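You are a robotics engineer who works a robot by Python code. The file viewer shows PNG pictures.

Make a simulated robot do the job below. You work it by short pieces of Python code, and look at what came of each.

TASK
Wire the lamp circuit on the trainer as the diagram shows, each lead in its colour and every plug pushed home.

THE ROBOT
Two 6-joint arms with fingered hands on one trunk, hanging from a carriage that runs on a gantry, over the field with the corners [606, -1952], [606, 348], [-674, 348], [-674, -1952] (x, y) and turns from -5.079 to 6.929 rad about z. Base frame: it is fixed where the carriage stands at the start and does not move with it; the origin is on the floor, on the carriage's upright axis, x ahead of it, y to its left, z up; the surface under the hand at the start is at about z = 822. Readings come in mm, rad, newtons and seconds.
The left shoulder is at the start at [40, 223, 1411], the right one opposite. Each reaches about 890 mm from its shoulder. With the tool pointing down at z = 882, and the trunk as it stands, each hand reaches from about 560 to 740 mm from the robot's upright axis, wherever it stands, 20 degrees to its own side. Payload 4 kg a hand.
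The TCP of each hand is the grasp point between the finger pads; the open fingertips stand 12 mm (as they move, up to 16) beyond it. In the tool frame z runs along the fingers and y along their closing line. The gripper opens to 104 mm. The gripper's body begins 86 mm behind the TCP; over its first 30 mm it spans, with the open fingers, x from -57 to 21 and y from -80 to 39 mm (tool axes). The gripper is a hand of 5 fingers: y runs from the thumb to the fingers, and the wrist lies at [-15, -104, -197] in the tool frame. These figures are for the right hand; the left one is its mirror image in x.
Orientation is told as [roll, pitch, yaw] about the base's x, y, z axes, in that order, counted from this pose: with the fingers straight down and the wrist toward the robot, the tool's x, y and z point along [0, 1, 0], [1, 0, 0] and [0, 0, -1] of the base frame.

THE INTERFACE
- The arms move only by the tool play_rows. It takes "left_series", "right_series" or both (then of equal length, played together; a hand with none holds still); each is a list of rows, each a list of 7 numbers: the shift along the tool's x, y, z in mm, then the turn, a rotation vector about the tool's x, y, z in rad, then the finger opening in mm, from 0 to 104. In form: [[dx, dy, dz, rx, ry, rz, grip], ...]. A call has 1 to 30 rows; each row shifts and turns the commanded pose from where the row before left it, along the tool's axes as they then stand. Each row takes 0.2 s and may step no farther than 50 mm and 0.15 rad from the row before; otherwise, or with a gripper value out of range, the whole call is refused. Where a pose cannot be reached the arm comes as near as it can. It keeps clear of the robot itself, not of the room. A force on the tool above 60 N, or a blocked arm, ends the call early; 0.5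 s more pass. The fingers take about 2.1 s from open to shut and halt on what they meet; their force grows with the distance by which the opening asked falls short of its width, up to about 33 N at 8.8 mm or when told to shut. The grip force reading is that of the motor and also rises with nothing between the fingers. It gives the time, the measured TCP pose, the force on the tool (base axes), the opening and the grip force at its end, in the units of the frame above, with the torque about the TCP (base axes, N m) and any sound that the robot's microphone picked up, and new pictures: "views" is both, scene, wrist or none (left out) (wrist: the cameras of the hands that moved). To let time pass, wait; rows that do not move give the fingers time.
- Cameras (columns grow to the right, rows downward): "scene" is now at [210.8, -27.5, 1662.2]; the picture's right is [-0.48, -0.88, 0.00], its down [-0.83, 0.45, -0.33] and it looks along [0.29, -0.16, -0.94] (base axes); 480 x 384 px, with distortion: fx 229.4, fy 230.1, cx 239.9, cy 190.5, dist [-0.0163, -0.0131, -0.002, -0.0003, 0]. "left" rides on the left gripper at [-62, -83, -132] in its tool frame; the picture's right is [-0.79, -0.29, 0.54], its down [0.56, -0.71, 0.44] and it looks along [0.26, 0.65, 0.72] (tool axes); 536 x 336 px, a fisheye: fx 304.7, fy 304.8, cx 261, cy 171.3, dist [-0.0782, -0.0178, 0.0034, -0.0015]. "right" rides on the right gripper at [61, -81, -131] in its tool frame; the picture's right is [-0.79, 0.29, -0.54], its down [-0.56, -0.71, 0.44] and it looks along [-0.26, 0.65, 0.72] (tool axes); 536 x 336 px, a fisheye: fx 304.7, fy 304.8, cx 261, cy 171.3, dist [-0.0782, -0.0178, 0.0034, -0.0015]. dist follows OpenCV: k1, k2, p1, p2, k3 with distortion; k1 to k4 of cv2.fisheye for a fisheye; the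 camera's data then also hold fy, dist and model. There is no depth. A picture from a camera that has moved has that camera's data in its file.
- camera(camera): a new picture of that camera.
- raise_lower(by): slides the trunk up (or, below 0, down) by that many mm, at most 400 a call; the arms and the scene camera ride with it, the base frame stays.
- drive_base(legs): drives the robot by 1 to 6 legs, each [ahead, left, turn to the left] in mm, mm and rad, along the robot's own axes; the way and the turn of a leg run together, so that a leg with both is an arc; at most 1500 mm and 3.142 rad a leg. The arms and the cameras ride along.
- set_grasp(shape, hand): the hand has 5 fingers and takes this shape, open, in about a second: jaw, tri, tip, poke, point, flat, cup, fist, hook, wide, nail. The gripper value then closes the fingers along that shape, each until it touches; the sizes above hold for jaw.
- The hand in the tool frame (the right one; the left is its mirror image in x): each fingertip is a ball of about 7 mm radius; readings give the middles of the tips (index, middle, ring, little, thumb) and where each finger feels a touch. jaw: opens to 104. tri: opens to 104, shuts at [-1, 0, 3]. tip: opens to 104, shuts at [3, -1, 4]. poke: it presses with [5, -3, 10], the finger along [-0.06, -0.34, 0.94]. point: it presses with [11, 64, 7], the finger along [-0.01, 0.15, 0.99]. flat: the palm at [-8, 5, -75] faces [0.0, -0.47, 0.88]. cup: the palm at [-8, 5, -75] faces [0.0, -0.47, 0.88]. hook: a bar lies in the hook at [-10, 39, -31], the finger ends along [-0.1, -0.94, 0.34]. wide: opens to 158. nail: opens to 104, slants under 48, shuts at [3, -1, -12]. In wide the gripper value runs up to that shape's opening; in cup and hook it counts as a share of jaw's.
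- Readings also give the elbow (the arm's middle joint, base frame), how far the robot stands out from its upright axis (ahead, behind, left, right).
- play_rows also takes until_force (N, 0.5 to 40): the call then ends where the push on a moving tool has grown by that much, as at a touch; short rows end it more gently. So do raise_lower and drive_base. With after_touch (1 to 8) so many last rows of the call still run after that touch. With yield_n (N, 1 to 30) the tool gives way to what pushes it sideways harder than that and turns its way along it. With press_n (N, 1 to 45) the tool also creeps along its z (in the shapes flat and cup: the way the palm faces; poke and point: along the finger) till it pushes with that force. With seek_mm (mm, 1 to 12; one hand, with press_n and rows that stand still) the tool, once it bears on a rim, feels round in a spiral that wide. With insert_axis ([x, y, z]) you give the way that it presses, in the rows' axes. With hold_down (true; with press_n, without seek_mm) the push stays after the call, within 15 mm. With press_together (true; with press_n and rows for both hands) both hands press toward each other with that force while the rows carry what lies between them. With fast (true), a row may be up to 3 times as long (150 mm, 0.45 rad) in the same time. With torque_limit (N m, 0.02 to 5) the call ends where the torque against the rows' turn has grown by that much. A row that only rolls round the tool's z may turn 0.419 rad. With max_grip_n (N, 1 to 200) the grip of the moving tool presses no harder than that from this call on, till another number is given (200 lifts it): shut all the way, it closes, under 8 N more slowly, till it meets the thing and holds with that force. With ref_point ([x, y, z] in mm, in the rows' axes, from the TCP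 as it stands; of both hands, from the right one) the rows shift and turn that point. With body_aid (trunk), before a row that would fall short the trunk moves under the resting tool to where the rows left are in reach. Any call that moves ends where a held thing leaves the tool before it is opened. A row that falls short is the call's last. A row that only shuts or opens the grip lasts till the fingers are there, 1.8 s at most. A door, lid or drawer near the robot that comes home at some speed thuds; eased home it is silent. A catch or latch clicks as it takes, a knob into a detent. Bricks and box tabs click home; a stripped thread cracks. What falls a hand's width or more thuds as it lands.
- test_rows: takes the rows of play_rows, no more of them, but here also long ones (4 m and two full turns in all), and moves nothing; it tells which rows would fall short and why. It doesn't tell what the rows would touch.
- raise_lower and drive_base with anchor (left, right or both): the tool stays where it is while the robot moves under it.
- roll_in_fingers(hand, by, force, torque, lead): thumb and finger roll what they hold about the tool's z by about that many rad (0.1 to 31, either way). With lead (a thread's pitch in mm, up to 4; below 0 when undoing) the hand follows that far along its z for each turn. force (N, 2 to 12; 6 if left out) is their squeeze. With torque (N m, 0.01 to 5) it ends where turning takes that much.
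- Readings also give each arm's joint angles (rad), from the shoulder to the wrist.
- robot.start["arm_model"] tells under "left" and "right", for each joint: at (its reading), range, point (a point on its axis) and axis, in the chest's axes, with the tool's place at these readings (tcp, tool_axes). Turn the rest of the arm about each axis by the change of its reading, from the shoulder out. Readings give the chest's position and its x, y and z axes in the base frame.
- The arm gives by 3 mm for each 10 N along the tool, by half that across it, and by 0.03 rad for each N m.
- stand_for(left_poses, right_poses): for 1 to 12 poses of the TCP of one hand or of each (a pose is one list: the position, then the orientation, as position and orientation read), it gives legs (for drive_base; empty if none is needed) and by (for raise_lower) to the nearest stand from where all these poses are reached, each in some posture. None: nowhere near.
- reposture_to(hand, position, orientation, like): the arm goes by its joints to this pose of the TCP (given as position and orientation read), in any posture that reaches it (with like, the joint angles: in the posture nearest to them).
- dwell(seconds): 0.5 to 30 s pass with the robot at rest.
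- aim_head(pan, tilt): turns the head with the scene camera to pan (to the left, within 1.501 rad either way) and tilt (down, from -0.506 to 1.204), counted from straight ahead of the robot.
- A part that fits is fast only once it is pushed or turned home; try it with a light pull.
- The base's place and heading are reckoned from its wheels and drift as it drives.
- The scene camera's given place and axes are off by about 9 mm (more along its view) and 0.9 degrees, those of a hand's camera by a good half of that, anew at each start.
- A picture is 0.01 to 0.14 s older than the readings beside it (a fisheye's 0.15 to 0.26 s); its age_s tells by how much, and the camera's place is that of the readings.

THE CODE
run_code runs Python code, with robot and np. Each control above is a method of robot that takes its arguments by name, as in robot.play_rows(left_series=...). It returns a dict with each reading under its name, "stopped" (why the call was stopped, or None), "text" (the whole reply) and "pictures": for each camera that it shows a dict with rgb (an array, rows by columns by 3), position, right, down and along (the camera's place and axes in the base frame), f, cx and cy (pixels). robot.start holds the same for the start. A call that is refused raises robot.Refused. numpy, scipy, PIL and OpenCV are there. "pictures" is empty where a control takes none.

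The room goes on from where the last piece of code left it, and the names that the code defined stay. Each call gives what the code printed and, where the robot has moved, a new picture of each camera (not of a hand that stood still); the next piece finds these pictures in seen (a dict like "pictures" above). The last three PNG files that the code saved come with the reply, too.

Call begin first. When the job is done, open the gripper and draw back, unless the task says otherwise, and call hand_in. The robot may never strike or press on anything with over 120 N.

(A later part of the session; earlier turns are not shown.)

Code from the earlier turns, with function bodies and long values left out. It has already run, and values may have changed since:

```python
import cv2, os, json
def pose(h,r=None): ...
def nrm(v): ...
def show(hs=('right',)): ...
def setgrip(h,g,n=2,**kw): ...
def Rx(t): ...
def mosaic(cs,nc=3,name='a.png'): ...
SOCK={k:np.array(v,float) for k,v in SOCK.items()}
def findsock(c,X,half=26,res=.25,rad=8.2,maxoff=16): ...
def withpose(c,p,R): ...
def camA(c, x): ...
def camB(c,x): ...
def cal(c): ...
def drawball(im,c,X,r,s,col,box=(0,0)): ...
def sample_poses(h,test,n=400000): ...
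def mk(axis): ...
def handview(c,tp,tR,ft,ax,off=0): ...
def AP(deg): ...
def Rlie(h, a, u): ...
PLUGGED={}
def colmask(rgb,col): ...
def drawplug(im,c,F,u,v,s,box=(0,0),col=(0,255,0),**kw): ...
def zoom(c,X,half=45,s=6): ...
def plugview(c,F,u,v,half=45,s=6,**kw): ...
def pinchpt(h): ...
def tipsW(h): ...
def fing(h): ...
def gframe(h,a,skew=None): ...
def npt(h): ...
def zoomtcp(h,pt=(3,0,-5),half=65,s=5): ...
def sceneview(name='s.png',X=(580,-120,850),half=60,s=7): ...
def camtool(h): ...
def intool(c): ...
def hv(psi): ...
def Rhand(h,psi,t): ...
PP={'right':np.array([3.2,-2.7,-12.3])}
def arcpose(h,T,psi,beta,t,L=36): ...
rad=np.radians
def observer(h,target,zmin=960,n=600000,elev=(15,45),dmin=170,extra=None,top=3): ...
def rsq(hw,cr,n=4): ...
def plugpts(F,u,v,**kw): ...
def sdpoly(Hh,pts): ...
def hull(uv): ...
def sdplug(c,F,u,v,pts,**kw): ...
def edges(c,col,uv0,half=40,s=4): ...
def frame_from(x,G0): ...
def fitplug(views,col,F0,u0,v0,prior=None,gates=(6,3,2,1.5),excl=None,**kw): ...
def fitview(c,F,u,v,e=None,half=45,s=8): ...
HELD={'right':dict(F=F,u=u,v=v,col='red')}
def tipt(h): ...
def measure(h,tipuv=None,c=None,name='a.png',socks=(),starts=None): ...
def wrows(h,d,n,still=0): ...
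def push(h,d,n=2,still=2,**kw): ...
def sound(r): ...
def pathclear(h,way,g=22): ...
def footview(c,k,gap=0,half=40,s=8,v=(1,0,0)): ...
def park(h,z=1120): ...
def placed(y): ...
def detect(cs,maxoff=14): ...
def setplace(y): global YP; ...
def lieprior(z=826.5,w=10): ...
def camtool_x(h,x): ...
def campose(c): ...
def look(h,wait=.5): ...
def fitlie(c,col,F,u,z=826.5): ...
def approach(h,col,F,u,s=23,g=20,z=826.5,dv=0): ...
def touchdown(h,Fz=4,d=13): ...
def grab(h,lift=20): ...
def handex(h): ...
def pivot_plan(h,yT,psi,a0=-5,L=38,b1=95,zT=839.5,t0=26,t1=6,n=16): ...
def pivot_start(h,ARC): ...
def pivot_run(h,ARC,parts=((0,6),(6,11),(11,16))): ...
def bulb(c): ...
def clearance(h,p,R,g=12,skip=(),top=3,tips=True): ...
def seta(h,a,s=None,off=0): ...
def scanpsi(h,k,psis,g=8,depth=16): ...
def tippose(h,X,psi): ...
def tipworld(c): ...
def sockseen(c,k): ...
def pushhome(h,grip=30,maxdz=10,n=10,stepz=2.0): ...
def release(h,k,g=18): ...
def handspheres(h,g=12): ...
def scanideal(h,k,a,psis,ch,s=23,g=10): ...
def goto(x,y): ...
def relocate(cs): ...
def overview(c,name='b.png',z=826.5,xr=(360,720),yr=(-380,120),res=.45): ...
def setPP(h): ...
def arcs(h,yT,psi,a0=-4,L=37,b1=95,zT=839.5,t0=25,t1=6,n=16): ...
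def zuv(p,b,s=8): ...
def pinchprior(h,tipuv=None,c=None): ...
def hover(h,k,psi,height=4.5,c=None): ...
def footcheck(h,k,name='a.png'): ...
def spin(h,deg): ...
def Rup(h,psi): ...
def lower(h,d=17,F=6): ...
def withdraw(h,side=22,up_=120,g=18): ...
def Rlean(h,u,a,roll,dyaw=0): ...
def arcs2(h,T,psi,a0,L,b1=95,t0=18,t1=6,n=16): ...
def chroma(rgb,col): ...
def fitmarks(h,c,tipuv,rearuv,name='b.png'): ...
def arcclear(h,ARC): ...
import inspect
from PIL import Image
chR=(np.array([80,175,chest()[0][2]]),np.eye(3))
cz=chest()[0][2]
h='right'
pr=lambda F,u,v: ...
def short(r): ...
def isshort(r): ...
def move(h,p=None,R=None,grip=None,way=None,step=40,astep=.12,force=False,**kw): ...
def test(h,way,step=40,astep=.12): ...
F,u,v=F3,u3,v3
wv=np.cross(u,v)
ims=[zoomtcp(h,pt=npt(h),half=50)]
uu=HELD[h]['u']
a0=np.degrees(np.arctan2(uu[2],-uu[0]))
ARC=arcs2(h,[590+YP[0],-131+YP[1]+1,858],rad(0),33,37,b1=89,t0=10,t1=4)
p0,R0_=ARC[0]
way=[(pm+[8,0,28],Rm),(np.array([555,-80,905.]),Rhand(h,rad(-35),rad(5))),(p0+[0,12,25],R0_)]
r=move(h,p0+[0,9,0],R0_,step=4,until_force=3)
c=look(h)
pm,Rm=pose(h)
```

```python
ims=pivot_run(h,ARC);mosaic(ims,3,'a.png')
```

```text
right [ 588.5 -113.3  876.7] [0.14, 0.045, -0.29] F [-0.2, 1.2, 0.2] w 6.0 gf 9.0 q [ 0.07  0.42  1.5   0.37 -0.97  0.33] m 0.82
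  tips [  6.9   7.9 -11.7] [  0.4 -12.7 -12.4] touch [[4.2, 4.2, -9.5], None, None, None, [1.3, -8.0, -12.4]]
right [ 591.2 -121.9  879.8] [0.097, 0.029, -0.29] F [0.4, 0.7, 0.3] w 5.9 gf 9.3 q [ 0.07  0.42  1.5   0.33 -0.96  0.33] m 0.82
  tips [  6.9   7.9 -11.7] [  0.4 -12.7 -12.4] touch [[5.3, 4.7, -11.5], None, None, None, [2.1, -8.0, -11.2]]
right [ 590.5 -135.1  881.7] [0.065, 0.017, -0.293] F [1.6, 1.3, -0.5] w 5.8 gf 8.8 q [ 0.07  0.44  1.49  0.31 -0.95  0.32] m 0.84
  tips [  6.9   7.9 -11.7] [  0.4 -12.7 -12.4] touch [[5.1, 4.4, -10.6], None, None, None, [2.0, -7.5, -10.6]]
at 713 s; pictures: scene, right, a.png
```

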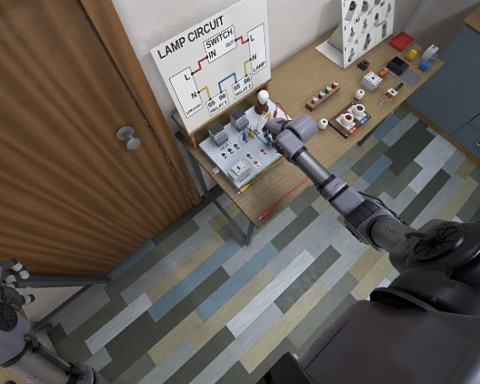

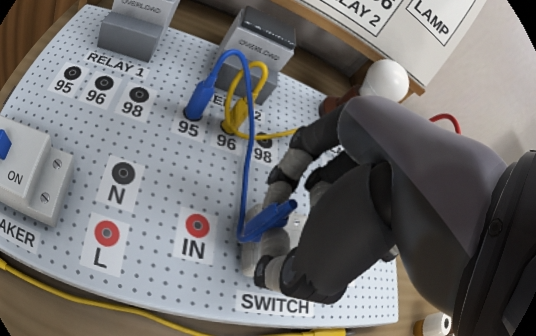

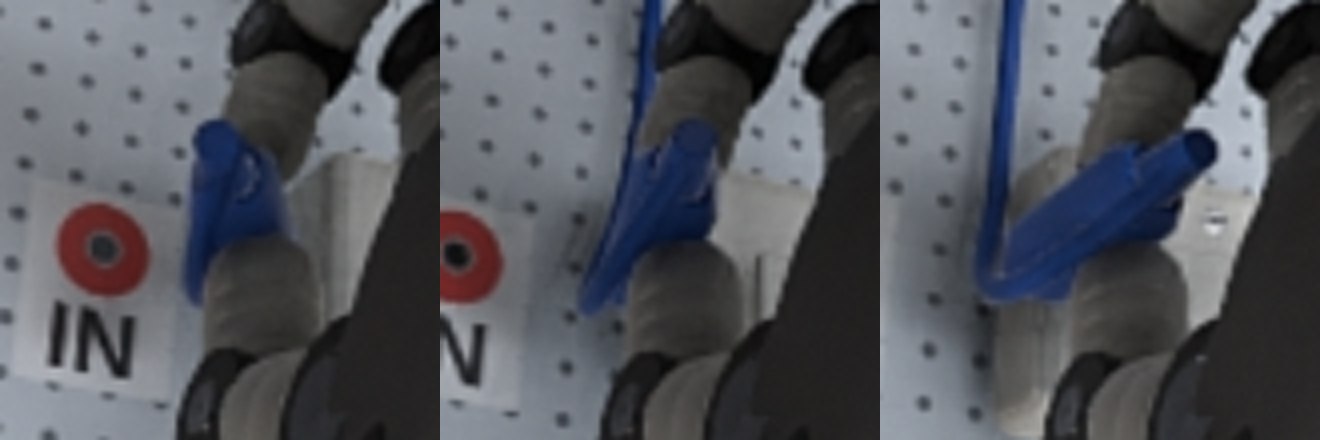

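```python
setgrip(h,0,3,max_grip_n=14)
push(h,[0,5,4]);r=push(h,[0,8,40],n=5);print(isshort(r));show([h]);fing(h)
ims=[look(h)['rgb']]
pm,Rm=pose(h)
way=[(np.array([600,-80,965.]),Rhand(h,rad(-20),rad(4)))];print(pathclear(h,way,8))
r=move(h,way=way,step=8,astep=.05,until_force=4);show([h]);fing(h)
ims.append(look(h)['rgb']);mosaic([cv2.resize(i,None,fx=1.5,fy=1.5) for i in ims],2,'a.png')
```

```text
[]
right [ 591.6 -121.1  925.5] [0.065, 0.016, -0.293] F [0.8, -0.3, 0.1] w 5.4 gf 14.0 q [ 0.06  0.46  1.65  0.3  -1.08  0.38] m 0.86
  tips [  6.9   7.9 -11.7] [ -1.4 -12.3 -12.4] touch [[3.2, 3.6, -8.6], None, None, None, [2.3, -8.5, -8.5]]
((67.0, 'rocker', 0), (0.6553871702522177, np.float64(0.0015028322975829472), np.float64(0.06921566526085696)))
right [598. -80. 965.] [0.068, 0.018, -0.635] F [0.8, 0.7, -0.4] w 5.4 gf 13.9 q [ 0.13  0.26  1.74 -0.08 -1.33  0.69] m 0.66
  tips [  6.9   7.9 -11.7] [ -1.4 -12.3 -12.4] touch [[3.7, 3.7, -8.9], None, None, None, [2.1, -7.4, -8.2]]
at 720 s; pictures: scene, right, a.png
```

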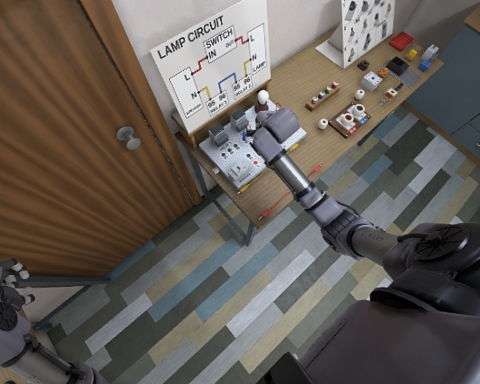

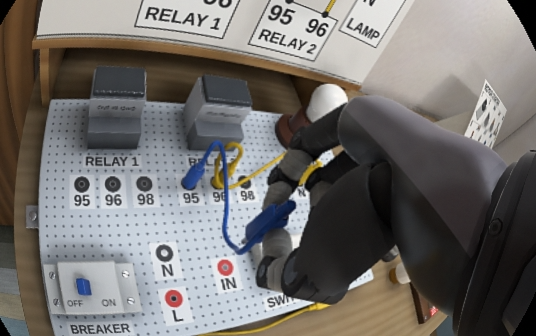

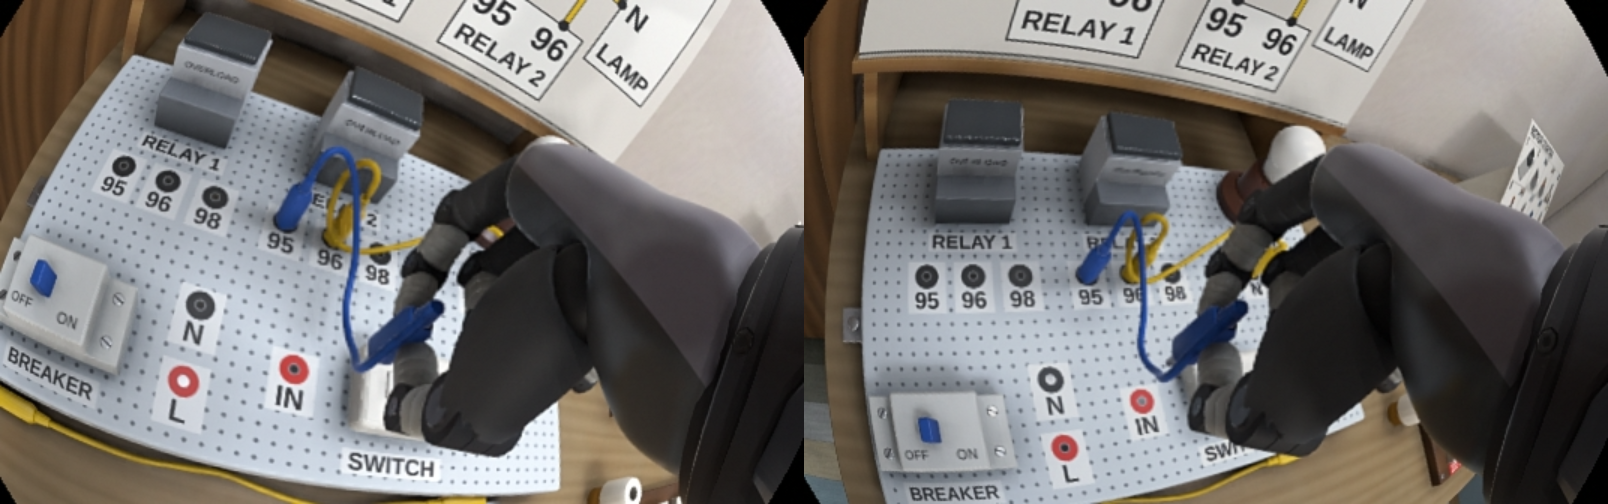

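```python
seta(h,88,s=21)
scanpsi(h,'R1_96',[-25,-35,-45,-55])
way=[tippose(h,SOCK['R1_96']+[-15,-10,75],-40)];print(pathclear(h,way,8));test(h,way,8,.05)
r=move(h,way=way,step=8,astep=.05,until_force=4);show([h]);fing(h)
c=measure(h,starts=[0,-8,8,-16])
```

```text
-25 m 0.38 e 0 [(3.8, 'r1a', 5), (9.9, 'r1b', 7), (22.5, 'plug_R2_95', 78)]
-35 m 0.36 e 0 [(7.4, 'r1a', 5), (16.0, 'r1b', 7), (24.6, 'plug_R2_95', 78)]
-45 m 0.34 e 0 [(11.8, 'r1a', 5), (22.9, 'r1b', 9), (26.8, 'plug_R2_95', 74)]
-55 m 0.33 e 0 [(17.1, 'r1a', 5), (27.9, 'plug_R2_95', 74), (30.0, 'r1b', 9)]
((68.9, 'r1b', 2), (0.35666200271071646, np.float64(0.0008902453027711179), np.float64(0.062169809000862455)))
12 every row is in reach
right fingertips at the last pose, as now bent (base frame): [[674.0, -20.0, 963.0], [653.0, -20.0, 1009.0], [637.0, -26.0, 1015.0], [622.0, -31.0, 1020.0], [657.0, -5.0, 964.0]]
right [664.2 -15.5 950.7] [0.033, 0.012, -1.082] F [0.0, -0.7, -0.3] w 5.4 gf 14.1 q [ 0.41 -0.04  1.29 -0.59 -1.39  1.12] m 0.36
  tips [  6.9   7.9 -11.7] [ -1.4 -12.3 -12.4] touch [[4.1, 4.6, -8.9], None, None, None, [2.3, -8.4, -9.7]]
fit n 87 / 124 u [-0.17  0.09  0.98] tip [-1.91  0.91 26.29] s -22.7 off 2.2 | world dir [-0.09 -0.14 -0.99] tip [661.7  -17.18 923.71]
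  box [219 181]
at 725 s; pictures: scene, right, a.png
```

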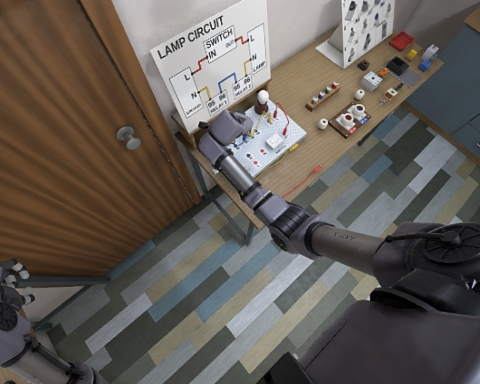

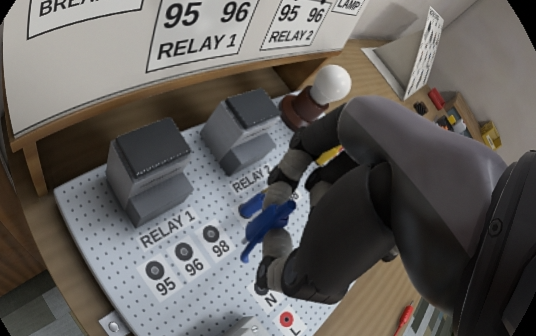

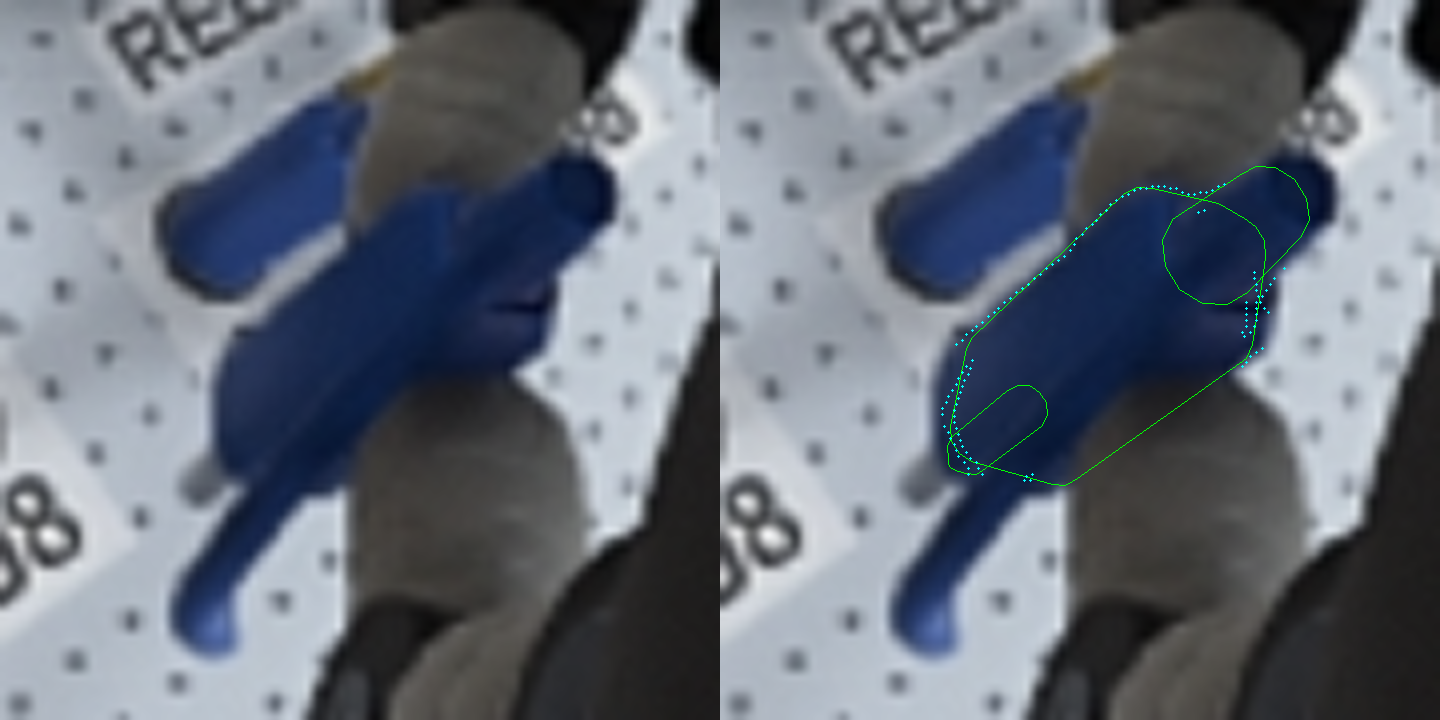

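```python
seta(h,88,s=21)
fitmarks(h,c,zuv((196,486),(219,181)),zuv((583,192),(219,181)))
way=[tippose(h,SOCK['R1_96']+[4,6,50],-42),tippose(h,SOCK['R1_96']+[0,0,24],-42)];print(pathclear(h,way,8))
r=move(h,way=way,step=5,astep=.05,until_force=3);show([h]);fing(h)
c,b=footcheck(h,'R1_96')
```

```text
u [-0.1  -0.01  0.99] tip [ 0.37 -2.91 27.37] s -23.5 off 1.8 -0.1
((31.6, 'r1b', 3), (0.3296885513154993, np.float64(8.789906137130801e-05), np.float64(0.03936987300825456)))
right [678.2  -7.3 902.3] [0.101, -0.011, -1.131] F [-0.5, -0.3, 0.2] w 5.4 gf 14.5 q [ 0.41 -0.06  1.11 -0.65 -1.21  1.32] m 0.35
  tips [  6.9   7.9 -11.7] [ -2.2 -13.1 -12.8] touch [[4.2, 4.3, -8.5], None, None, None, [2.2, -8.5, -9.4]]
tip by camera [680.77  -4.15 874.73] by arm [680.03  -3.79 875.36] socket [680.2   -2.56 850.62] seen [681.44  -2.12 850.62] 0.98 dir [-0. -0. -1.] box [217 182]
at 728 s; pictures: scene, right, b.png, a.png
```

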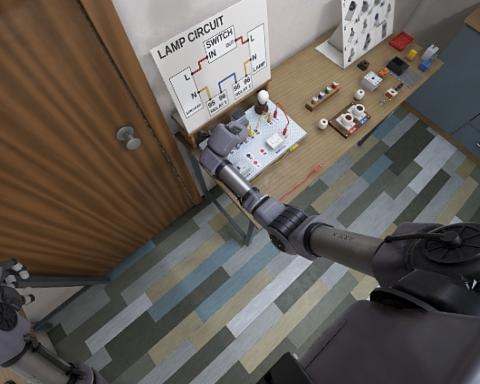

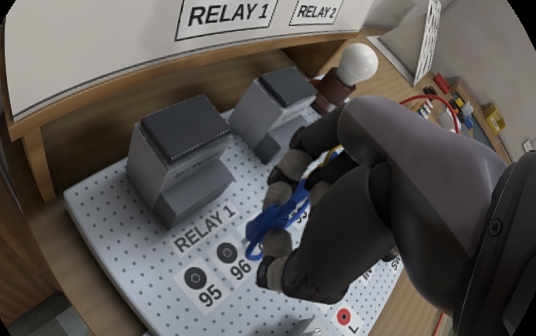

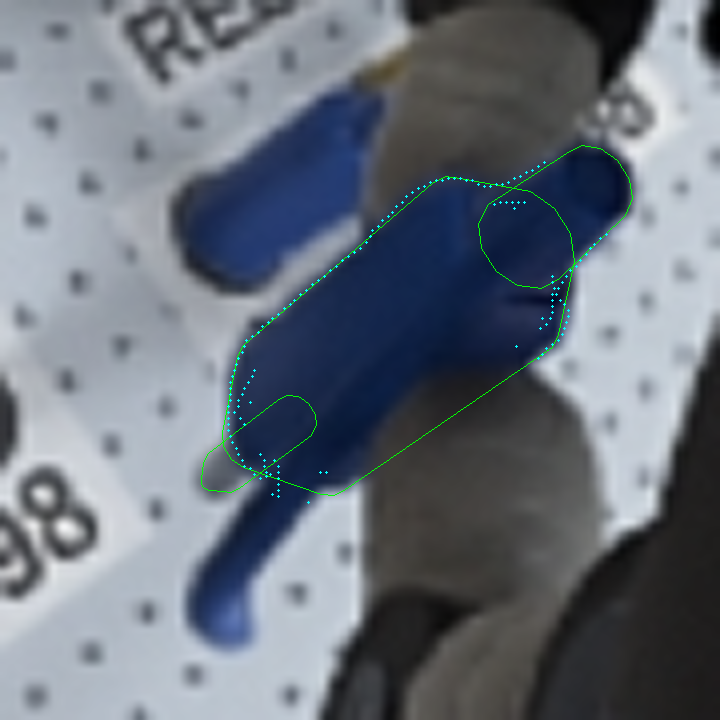

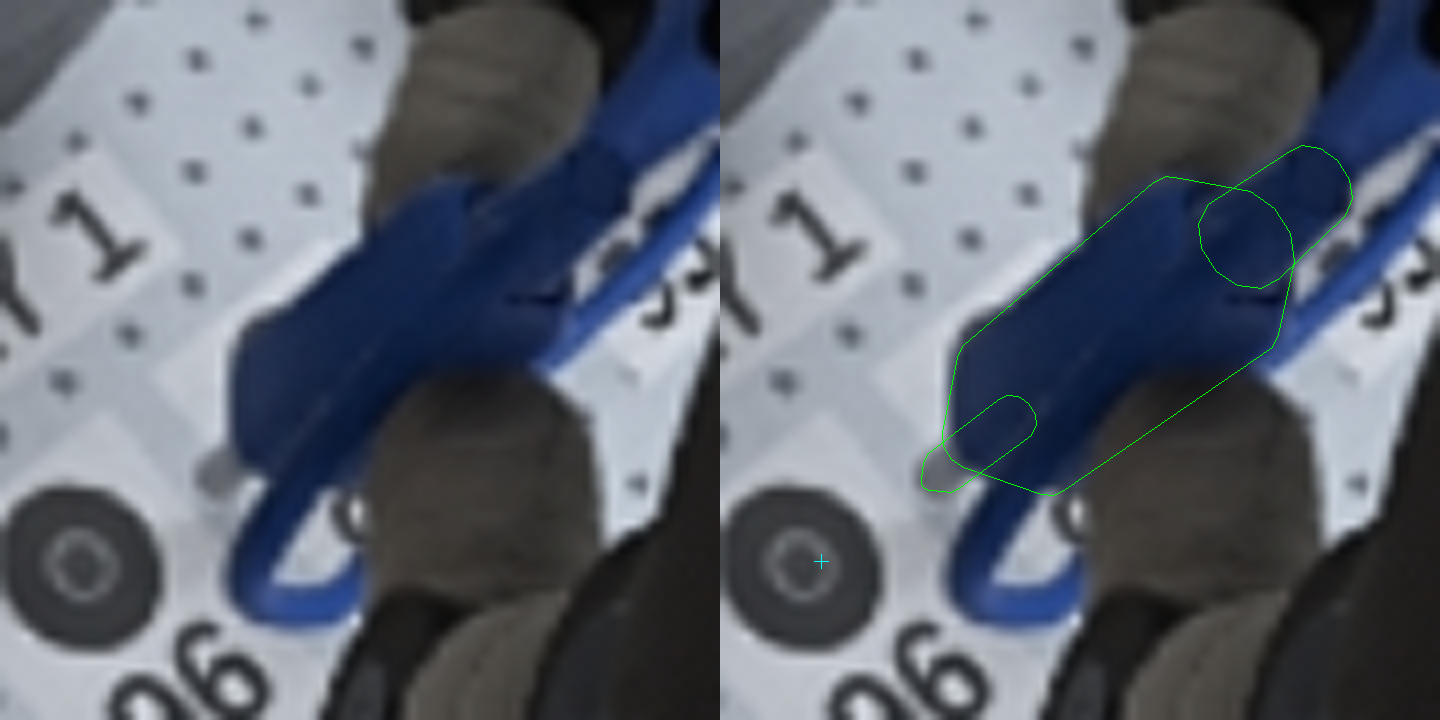

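```python
r=hover(h,'R1_96',-42,4.5,c);show([h])
c2,b=footcheck(h,'R1_96')
```

```text
socket offset [1.23 0.39 0.  ] 2
right [679.1  -5.6 882.5] [0.112, -0.018, -1.147] F [-0.8, -0.8, -0.7] w 5.4 gf 14.0 q [ 0.41 -0.06  1.03 -0.68 -1.15  1.39] m 0.34
tip by camera [680.55  -2.01 856.09] by arm [681.12  -2.09 855.19] socket [680.2   -2.56 850.62] seen [679.62  -2.99 850.62] 0.76 dir [ 0.01 -0.   -1.  ] box [217 182]
at 730 s; pictures: scene, right, a.png
```

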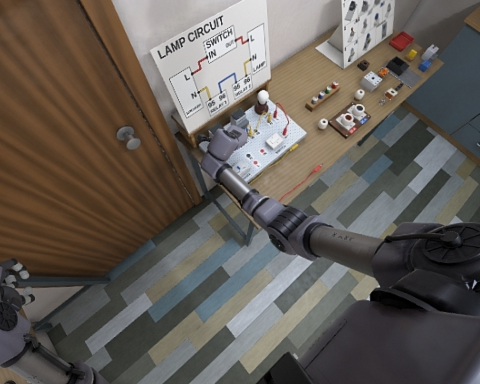

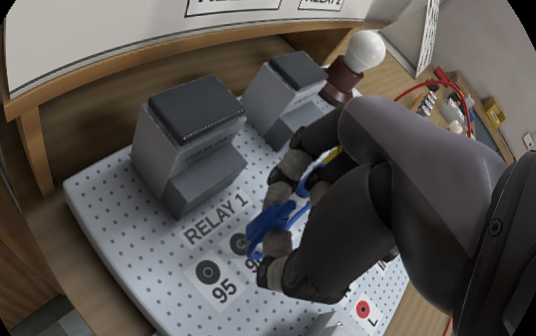

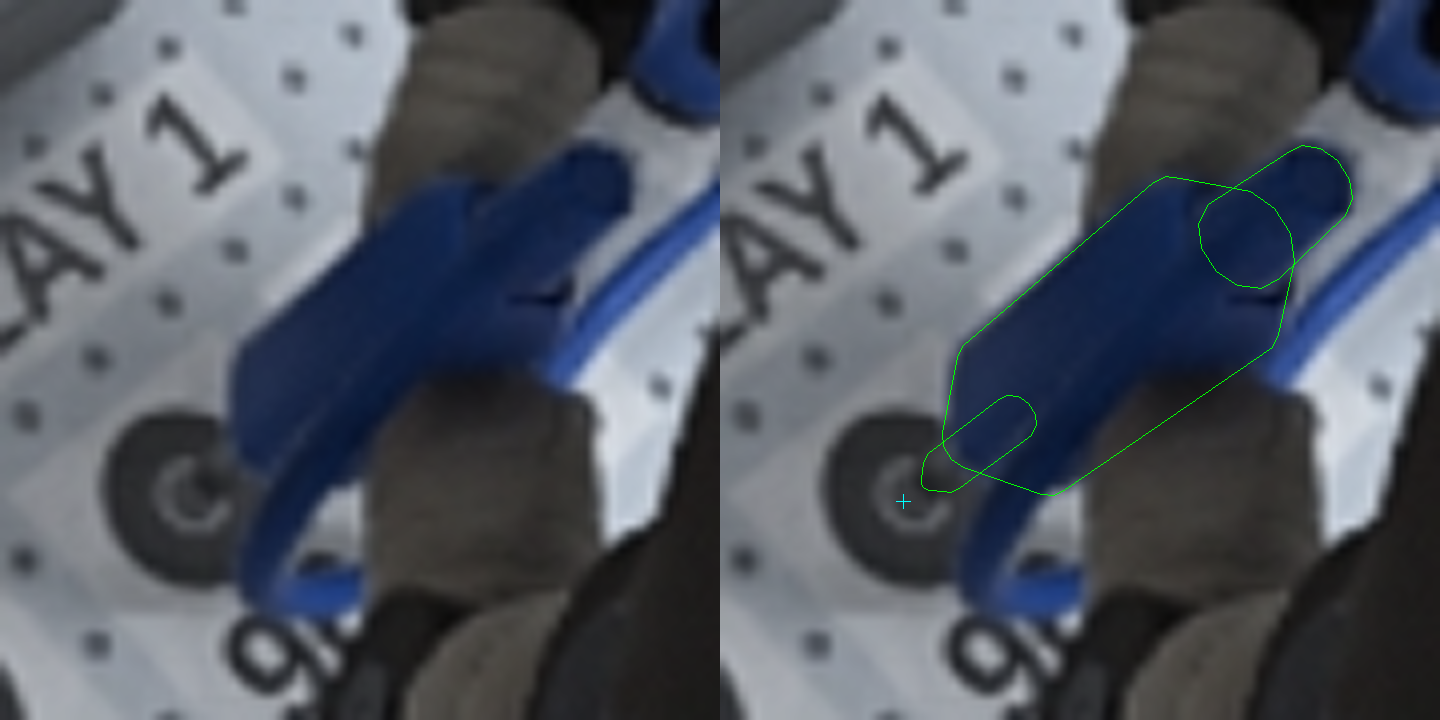

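```python
push(h,[-.4,-.5,0],n=1,still=1)
w=lower(h,17)
mosaic([zoomtcp(h,pt=(0,0,5),half=45,s=6)],1,'b.png')
```

```text
right [679.8  -5.  869. ] [0.112, -0.018, -1.147] F [0.1, 0.6, 3.8] w 5.8 gf 14.2 q [ 0.42 -0.06  0.97 -0.69 -1.11  1.43] m 0.35
  tips [  6.9   7.9 -11.7] [ -2.2 -13.1 -12.8] touch [[4.8, 4.4, -9.3], None, None, None, [1.8, -7.6, -9.6]]
went 13.2
at 734 s; pictures: scene, right, b.png
```

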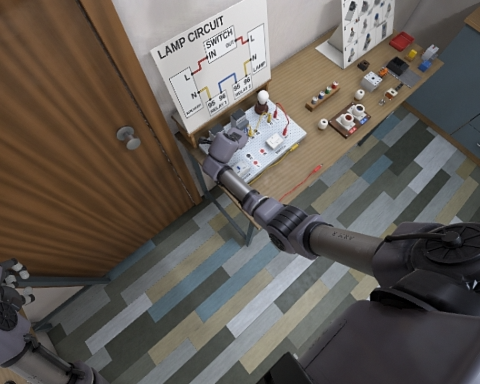

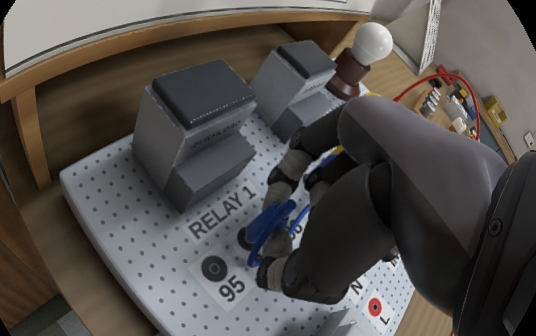

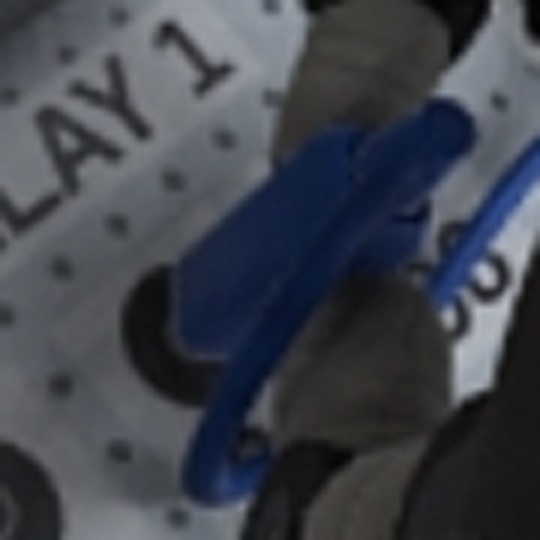

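```python
sn,ims=pushhome(h,maxdz=12,n=11);print(sn);mosaic(ims,2,'a.png')
```

```text
right [679.7  -4.7 868.9] [0.112, -0.018, -1.147] F [-0.3, 1.7, 3.0] w 4.5 gf 29.8 q [ 0.42 -0.06  0.97 -0.69 -1.11  1.43] m 0.35
  tips [  6.9   7.9 -11.7] [ -1.8 -11.9 -13.5] touch [[3.8, 3.7, -6.9], None, None, None, [1.8, -8.2, -7.3]]
2.8 [-1.02, 0.75, 4.14] 4.4 30.4 []
  tips [  6.9   7.9 -11.7] [ -1.8 -11.9 -13.5] touch [[4.4, 4.0, -7.7], None, None, None, [1.9, -8.4, -6.7]]
3.8 [-2.91, 1.07, 7.88] 4.4 29.4 []
  tips [  6.9   7.9 -11.7] [ -2.8 -11.6 -12.9] touch [[4.1, 3.7, -7.3], None, None, None, [1.1, -8.1, -6.7]]
5.0 [-2.61, 0.23, 9.68] 4.5 29.9 []
  tips [  6.9   7.9 -11.7] [ -3.4 -11.6 -13.1] touch [[3.5, 4.7, -8.1], None, None, None, [-0.3, -7.9, -5.1]]
5.7 [-3.64, 0.33, 12.3] 4.7 29.3 []
  tips [  6.9   7.9 -11.7] [ -3.4 -11.6 -13.1] touch [[4.1, 3.9, -8.5], None, None, None, [-0.4, -8.1, -5.9]]
9.2 [-1.8, -0.09, 9.3] 4.5 29.8 ['heard: snap']
  tips [  6.9   7.9 -11.7] [ -5.1 -12.4 -12.9] touch [[2.7, 3.9, -7.1], None, None, None, [-1.0, -8.3, -5.3]]
True
at 740 s; pictures: scene, right, a.png
```

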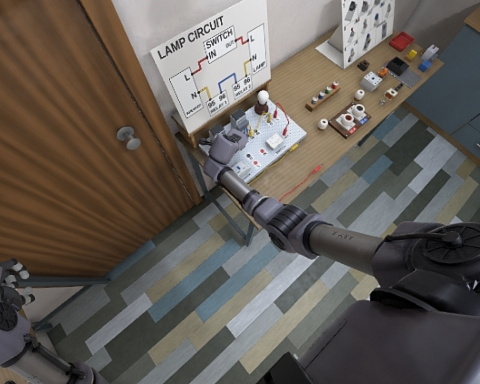

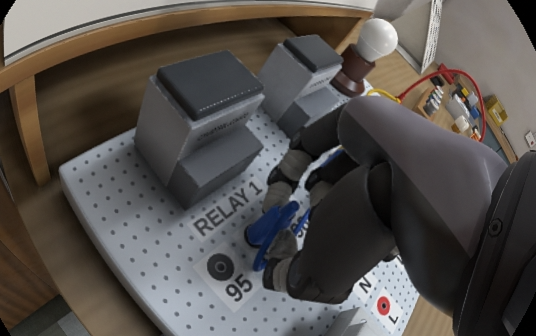

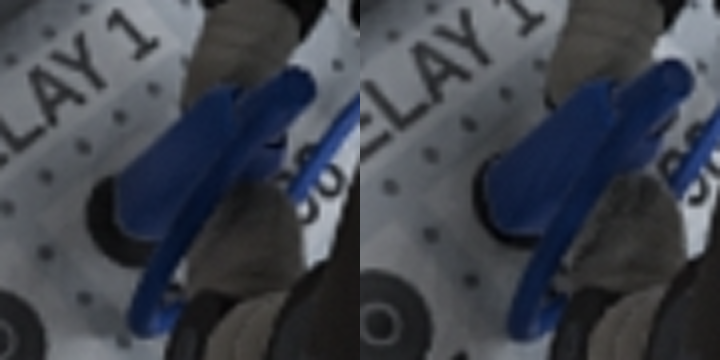

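```python
release(h,'R1_96');PLUGGED['R1_96']=1
p,R=pose(h);s=nrm((R@np.array([-1,0,0]))*[1,1,0])
way=[(p+[0,0,30],R),(p+12*s+[0,0,60],R),(p+[-30,-30,120],R)];test(h,way,6)
r=move(h,way=way,step=6,until_force=3);show([h]);ims=[look(h)['rgb']]
r=move(h,np.array([560,-100,990.]),Rhand(h,rad(-15),0),step=15,until_force=3);show([h]);c=look(h);ims.append(c['rgb'])
Image.fromarray(cv2.resize(c['rgb'],None,fx=2.4,fy=2.4,interpolation=cv2.INTER_CUBIC)).save('a.png')
```

```text
right [679.4  -6.1 860. ] [0.113, -0.016, -1.149] F [-0.4, -0.9, 4.4] w 3.4 gf 29.8 q [ 0.43 -0.05  0.94 -0.7  -1.08  1.45] m 0.35
right [679.9  -3.9 861.1] [0.112, -0.016, -1.149] F [-0.1, -0.6, 0.0] w 17.9 gf 0.2 q [ 0.43 -0.06  0.94 -0.7  -1.09  1.45] m 0.35
  tips [  6.7  14.5 -11.4] [ -0.8 -17.2 -12.6] touch None
23 every row is in reach
right fingertips at the last pose, as now bent (base frame): [[661.0, -45.0, 992.0], [634.0, -36.0, 1025.0], [617.0, -40.0, 1031.0], [601.0, -44.0, 1036.0], [641.0, -19.0, 992.0]]
right [649.  -35.1 978.4] [0.112, -0.016, -1.147] F [0.1, 0.1, 0.0] w 17.9 gf 0.0 q [ 0.35 -0.01  1.46 -0.57 -1.43  1.16] m 0.39
right [561.7 -99.6 992.3] [-0.001, 0.001, -0.549] F [0.4, -0.1, 0.2] w 17.9 gf 0.0 q [ 0.03  0.37  1.91 -0.   -1.41  0.64] m 0.6
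at 755 s; pictures: scene, right, a.png
```

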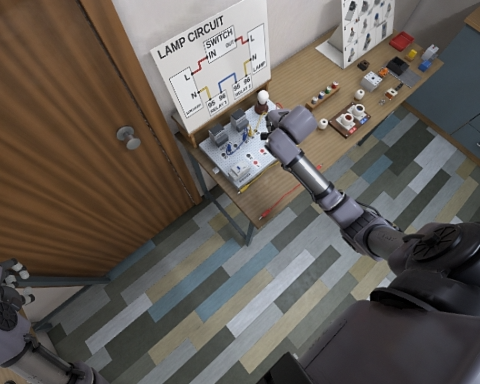

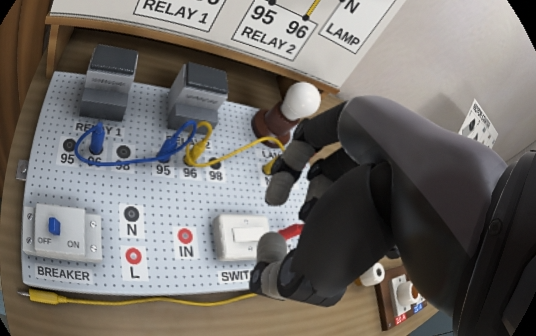

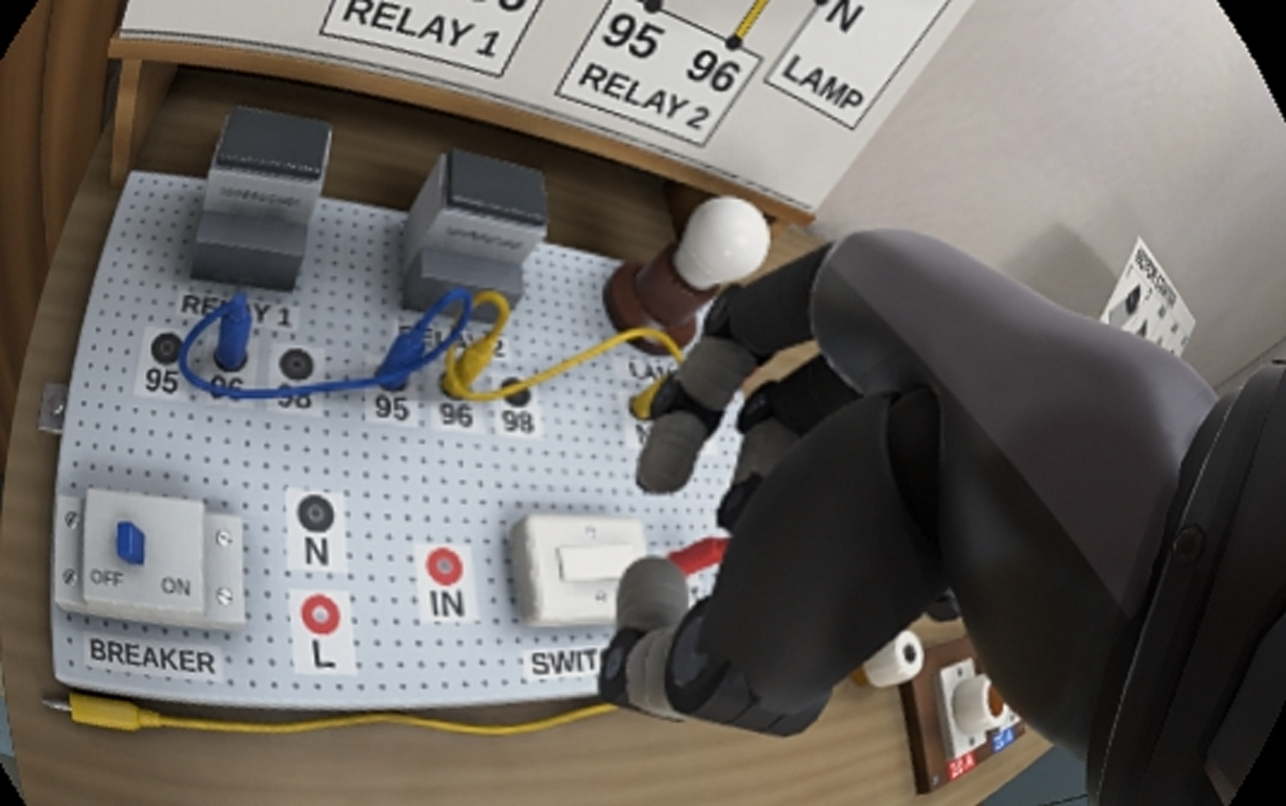

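```python
r=move(h,np.array([470,-200,985.]),Rhand(h,rad(-5),0),step=15,until_force=3);show([h]);c=look(h);overview(c,'b.png',xr=(360,640),yr=(-330,120),res=.4)
chR=(np.array([86,250,cz]),np.eye(3));chL=(np.array([110,-545,cz]),np.eye(3))
P0=dict(PLUGGED)
scanideal('right','BN',88,[-45,-20,0,20],chR);scanideal('left','BN',88,[-20,0,20,45],chL)
scanideal('left','R1_95',88,[20,35,50],chL);scanideal('right','R1_95',88,[-20,-35,-50,-70],chR)
PLUGGED['BN']=1
print('BN in');scanideal('right','BL',88,[-75,-60,-45,-30],chR);scanideal('left','BL',88,[-60,-45,45,60,80],chL)
scanideal('right','IN',88,[-20,0,20],chR);scanideal('left','IN',88,[-20,0,20,45,70],chL)
PLUGGED['BL']=1
print('BN BL in');scanideal('right','IN',88,[-45,-20,0,20],chR);scanideal('left','IN',88,[-20,0,20,45,70],chL)
del PLUGGED['BL'];PLUGGED['IN']=1
print('BN IN in');scanideal('right','BL',88,[-90,-75,-60,-45,-30,-15],chR);scanideal('left','BL',88,[-60,-45,-30,45,60,80],chL)
PLUGGED.clear();PLUGGED.update(P0)
```

```text
Traceback (most recent call last):
  File "code129", line 1, in <module>
    r=move(h,np.array([470,-200,985.]),Rhand(h,rad(-5),0),step=15,until_force=3);show([h]);c=look(h);overview(c,'b.png',xr=(360,640),yr=(-330,120),res=.4)
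  File "code115", line 9, in move
    raise Exception('path bad: margin %.2f err %.1f dq %.2f'%(mm,e,dm))
Exception: path bad: margin 0.30 err 7.5 dq 0.48
at 755 s; pictures: none, as the robot has not moved
```

```python
r=move(h,np.array([520,-60,1040.]),Rhand(h,rad(-10),0),step=15);show([h])
goto(80,190);vs=[look(h)]
for tg,ps in (([520,-110,1000],-20),([470,-200,985],-5)):
    r=move(h,np.array(tg,float),Rhand(h,rad(ps),0),step=20,until_force=4);show([h]);vs.append(look(h))
relocate(vs);c=vs[-1];overview(c,'b.png',xr=(360,640),yr=(-330,120),res=.4)
chR=(np.array([86,220,cz]),np.eye(3));chL=(np.array([110,-545,cz]),np.eye(3))
P0=dict(PLUGGED)
scanideal('right','BN',88,[-45,-20,0,20],chR);scanideal('left','BN',88,[-20,0,20,45],chL)
scanideal('left','R1_95',88,[20,35,50],chL);scanideal('right','R1_95',88,[-20,-35,-50,-70],chR)
PLUGGED['BN']=1
print('BN in');scanideal('right','BL',88,[-75,-60,-45,-30],chR);scanideal('left','BL',88,[-60,-45,45,60,80],chL)
scanideal('right','IN',88,[-20,0,20],chR);scanideal('left','IN',88,[-20,0,20,45,70],chL)
PLUGGED['BL']=1
print('BN BL in');scanideal('right','IN',88,[-45,-20,0,20],chR);scanideal('left','IN',88,[-20,0,20,45,70],chL)
del PLUGGED['BL'];PLUGGED['IN']=1
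print('BN IN in');scanideal('right','BL',88,[-90,-75,-60,-45,-30,-15],chR);scanideal('left','BL',88,[-60,-45,-30,45,60,80],chL)
PLUGGED.clear();PLUGGED.update(P0)
```

```text
right [ 520.   -60.8 1039.4] [-0.002, -0.001, -0.465] F [0.4, 0.0, 0.4] w 17.9 gf 0.1 q [-0.04  0.35  2.19  0.01 -1.58  0.59] m 0.33
base [79.6, 189.6, 1407.8] [1.0, 0.0014, 0.0]
right [ 520.7 -108.8  999.2] [0.001, 0.002, -0.634] F [-0.5, 0.3, 0.1] w 17.9 gf 0.0 q [ 0.   -0.14  2.04 -0.48 -1.48  0.5 ] m 0.26
right [ 467.7 -200.5  985.7] [0.002, -0.001, -0.386] F [0.9, 0.0, -0.3] w 17.9 gf 0.0 q [-0.3   0.47  2.2   0.07 -1.32  0.66] m 0.32
place 11 [ 0.25 -0.24  0.17] 0.1 0.42
right BN 88 -45 m 0.22 e 0 [(-3.0, 'brk', 15), (7.5, 'brk2', 17), (19.1, 'lever', 19)]
right BN 88 -20 m 0.27 e 0 [(6.5, 'brk', 15), (18.1, 'brk2', 17), (21.7, 'plug_R2_95', 7)]
right BN 88 0 m 0.34 e 0 [(17.4, 'brk', 15), (26.0, 'plug_R2_95', 7), (29.2, 'brk2', 18)]
right BN 88 20 m 0.43 e 0 [(24.7, 'plug_R2_95', 78), (27.4, 'brk', 0), (30.9, 'plug_R1_96', 7)]
left BN 88 -20 m 0.97 e 0 [(10.9, 'brk2', 42), (15.1, 'brk', 33), (18.5, 'lever', 46)]
left BN 88 0 m 0.89 e 0 [(6.6, 'brk2', 42), (9.8, 'lever', 42), (12.1, 'brk', 33)]
left BN 88 20 m 0.81 e 0 [(4.3, 'brk2', 78), (4.4, 'lever', 82), (12.8, 'brk', 33)]
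left BN 88 45 m 0.72 e 0 [(3.3, 'brk2', 78), (10.0, 'brk', 74), (12.0, 'lever', 82)]
left R1_95 88 20 m 0.69 e 0 [(14.0, 'plug_R1_96', 13), (14.7, 'r1a', 3), (21.6, 'r1b', 9)]
left R1_95 88 35 m 0.63 e 0 [(7.4, 'plug_R1_96', 14), (21.4, 'r1a', 2), (32.3, 'r1b', 9)]
left R1_95 88 50 m 0.51 e 0 [(0.1, 'plug_R1_96', 17), (25.7, 'brk2', 42), (26.1, 'r1a', 0)]
right R1_95 88 -20 m 0.16 e 0 [(-5.5, 'plug_R1_96', 35), (1.7, 'r1a', 5), (6.6, 'r1b', 7)]
right R1_95 88 -35 m 0.14 e 0 [(-7.3, 'plug_R1_96', 26), (6.2, 'r1a', 5), (13.5, 'r1b', 7)]
right R1_95 88 -50 m 0.12 e 0 [(-8.1, 'plug_R1_96', 74), (12.7, 'r1a', 5), (22.6, 'r1b', 7)]
right R1_95 88 -70 m 0.12 e 0 [(-8.0, 'plug_R1_96', 3), (20.7, 'brk2', 42), (23.2, 'r1a', 5)]
BN in
right BL 88 -75 m 0.17 e 0 [(-4.8, 'brk', 15), (2.8, 'brk2', 17), (15.3, 'lever', 18)]
right BL 88 -60 m 0.18 e 0 [(-4.6, 'brk', 15), (4.0, 'brk2', 17), (17.7, 'lever', 19)]
right BL 88 -45 m 0.20 e 0 [(2.1, 'brk', 15), (9.8, 'brk2', 17), (19.3, 'plug_BN', 2)]
right BL 88 -30 m 0.23 e 0 [(10.7, 'brk', 15), (12.0, 'plug_BN', 5), (18.7, 'brk2', 17)]
left BL 88 -60 m 0.82 e 0 [(-8.1, 'plug_BN', 78), (7.8, 'brk', 14), (15.0, 'brk2', 42)]
left BL 88 -45 m 1.00 e 0 [(-6.2, 'plug_BN', 74), (9.4, 'brk2', 42), (13.9, 'brk', 33)]
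left BL 88 45 m 0.75 e 0 [(3.9, 'brk', 3), (4.5, 'brk2', 78), (19.0, 'lever', 74)]
left BL 88 60 m 0.70 e 0 [(0.8, 'brk', 3), (5.5, 'brk2', 6), (14.4, 'lever', 7)]
left BL 88 80 m 0.56 e 0 [(-0.7, 'brk', 3), (3.4, 'brk2', 6), (11.9, 'lever', 7)]
right IN 88 -20 m 0.40 e 0 [(10.7, 'rocker', 78), (11.9, 'switch', 3), (38.6, 'plug_R2_96', 7)]
right IN 88 0 m 0.48 e 0 [(12.1, 'rocker', 34), (15.2, 'switch', 74), (32.9, 'plug_R2_96', 7)]
right IN 88 20 m 0.57 e 0 [(13.0, 'rocker', 33), (16.5, 'switch', 33), (34.3, 'plug_R2_95', 7)]
left IN 88 -20 m 0.90 e 0 [(1.7, 'plug_BN', 43), (19.6, 'switch', 2), (32.9, 'plug_R2_96', 7)]
left IN 88 0 m 0.80 e 0 [(3.4, 'plug_BN', 82), (16.8, 'switch', 15), (32.5, 'rocker', 14)]
left IN 88 20 m 0.71 e 0 [(6.1, 'switch', 15), (8.5, 'plug_BN', 78), (21.1, 'rocker', 15)]
left IN 88 45 m 0.62 e 0 [(-0.1, 'switch', 15), (6.4, 'rocker', 15), (9.5, 'plug_BN', 7)]
left IN 88 70 m 0.55 e 0 [(-0.5, 'switch', 14), (-0.3, 'rocker', 15), (6.7, 'plug_BN', 7)]
BN BL in
right IN 88 -45 m 0.33 e 0 [(4.4, 'switch', 3), (7.8, 'rocker', 74), (8.6, 'plug_BL', 17)]
right IN 88 -20 m 0.40 e 0 [(10.7, 'rocker', 78), (11.9, 'switch', 3), (19.5, 'plug_BL', 17)]
right IN 88 0 m 0.48 e 0 [(12.1, 'rocker', 34), (15.2, 'switch', 74), (31.9, 'plug_BL', 17)]
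right IN 88 20 m 0.57 e 0 [(13.0, 'rocker', 33), (16.5, 'switch', 33), (34.3, 'plug_R2_95', 7)]
left IN 88 -20 m 0.90 e 0 [(1.7, 'plug_BN', 43), (19.1, 'plug_BL', 46), (19.6, 'switch', 2)]
left IN 88 0 m 0.80 e 0 [(3.4, 'plug_BN', 82), (6.2, 'plug_BL', 42), (16.8, 'switch', 15)]
left IN 88 20 m 0.71 e 0 [(2.3, 'plug_BL', 43), (6.1, 'switch', 15), (8.5, 'plug_BN', 78)]
left IN 88 45 m 0.62 e 0 [(-0.1, 'switch', 15), (5.0, 'plug_BL', 78), (6.4, 'rocker', 15)]
left IN 88 70 m 0.55 e 0 [(-0.5, 'switch', 14), (-0.3, 'rocker', 15), (6.7, 'plug_BN', 7)]
BN IN in
right BL 88 -90 m 0.18 e 0 [(-4.8, 'brk', 15), (4.0, 'brk2', 17), (17.0, 'lever', 18)]
right BL 88 -75 m 0.17 e 0 [(-4.8, 'brk', 15), (2.8, 'brk2', 17), (11.0, 'plug_IN', 7)]
right BL 88 -60 m 0.18 e 0 [(-4.6, 'brk', 15), (4.0, 'brk2', 17), (5.5, 'plug_IN', 7)]
right BL 88 -45 m 0.20 e 0 [(2.1, 'brk', 15), (8.9, 'plug_IN', 7), (9.8, 'brk2', 17)]
right BL 88 -30 m 0.23 e 0 [(10.1, 'plug_IN', 74), (10.7, 'brk', 15), (12.0, 'plug_BN', 5)]
right BL 88 -15 m 0.27 e 0 [(3.4, 'plug_BN', 5), (7.9, 'plug_IN', 78), (18.4, 'brk', 14)]
left BL 88 -60 m 0.82 e 0 [(-8.1, 'plug_BN', 78), (7.8, 'brk', 14), (11.9, 'plug_IN', 7)]
left BL 88 -45 m 1.00 e 0 [(-6.2, 'plug_BN', 74), (9.4, 'brk2', 42), (13.9, 'brk', 33)]
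left BL 88 -30 m 1.06 e 0 [(-2.0, 'plug_BN', 74), (7.0, 'brk2', 42), (10.6, 'lever', 42)]
left BL 88 45 m 0.75 e 0 [(3.9, 'brk', 3), (4.5, 'brk2', 78), (19.0, 'lever', 74)]
left BL 88 60 m 0.70 e 0 [(0.8, 'brk', 3), (5.5, 'brk2', 6), (14.4, 'lever', 7)]
left BL 88 80 m 0.56 e 0 [(-0.7, 'brk', 3), (3.4, 'brk2', 6), (11.2, 'plug_IN', 17)]
at 768 s; pictures: scene, right, left, b.png
```

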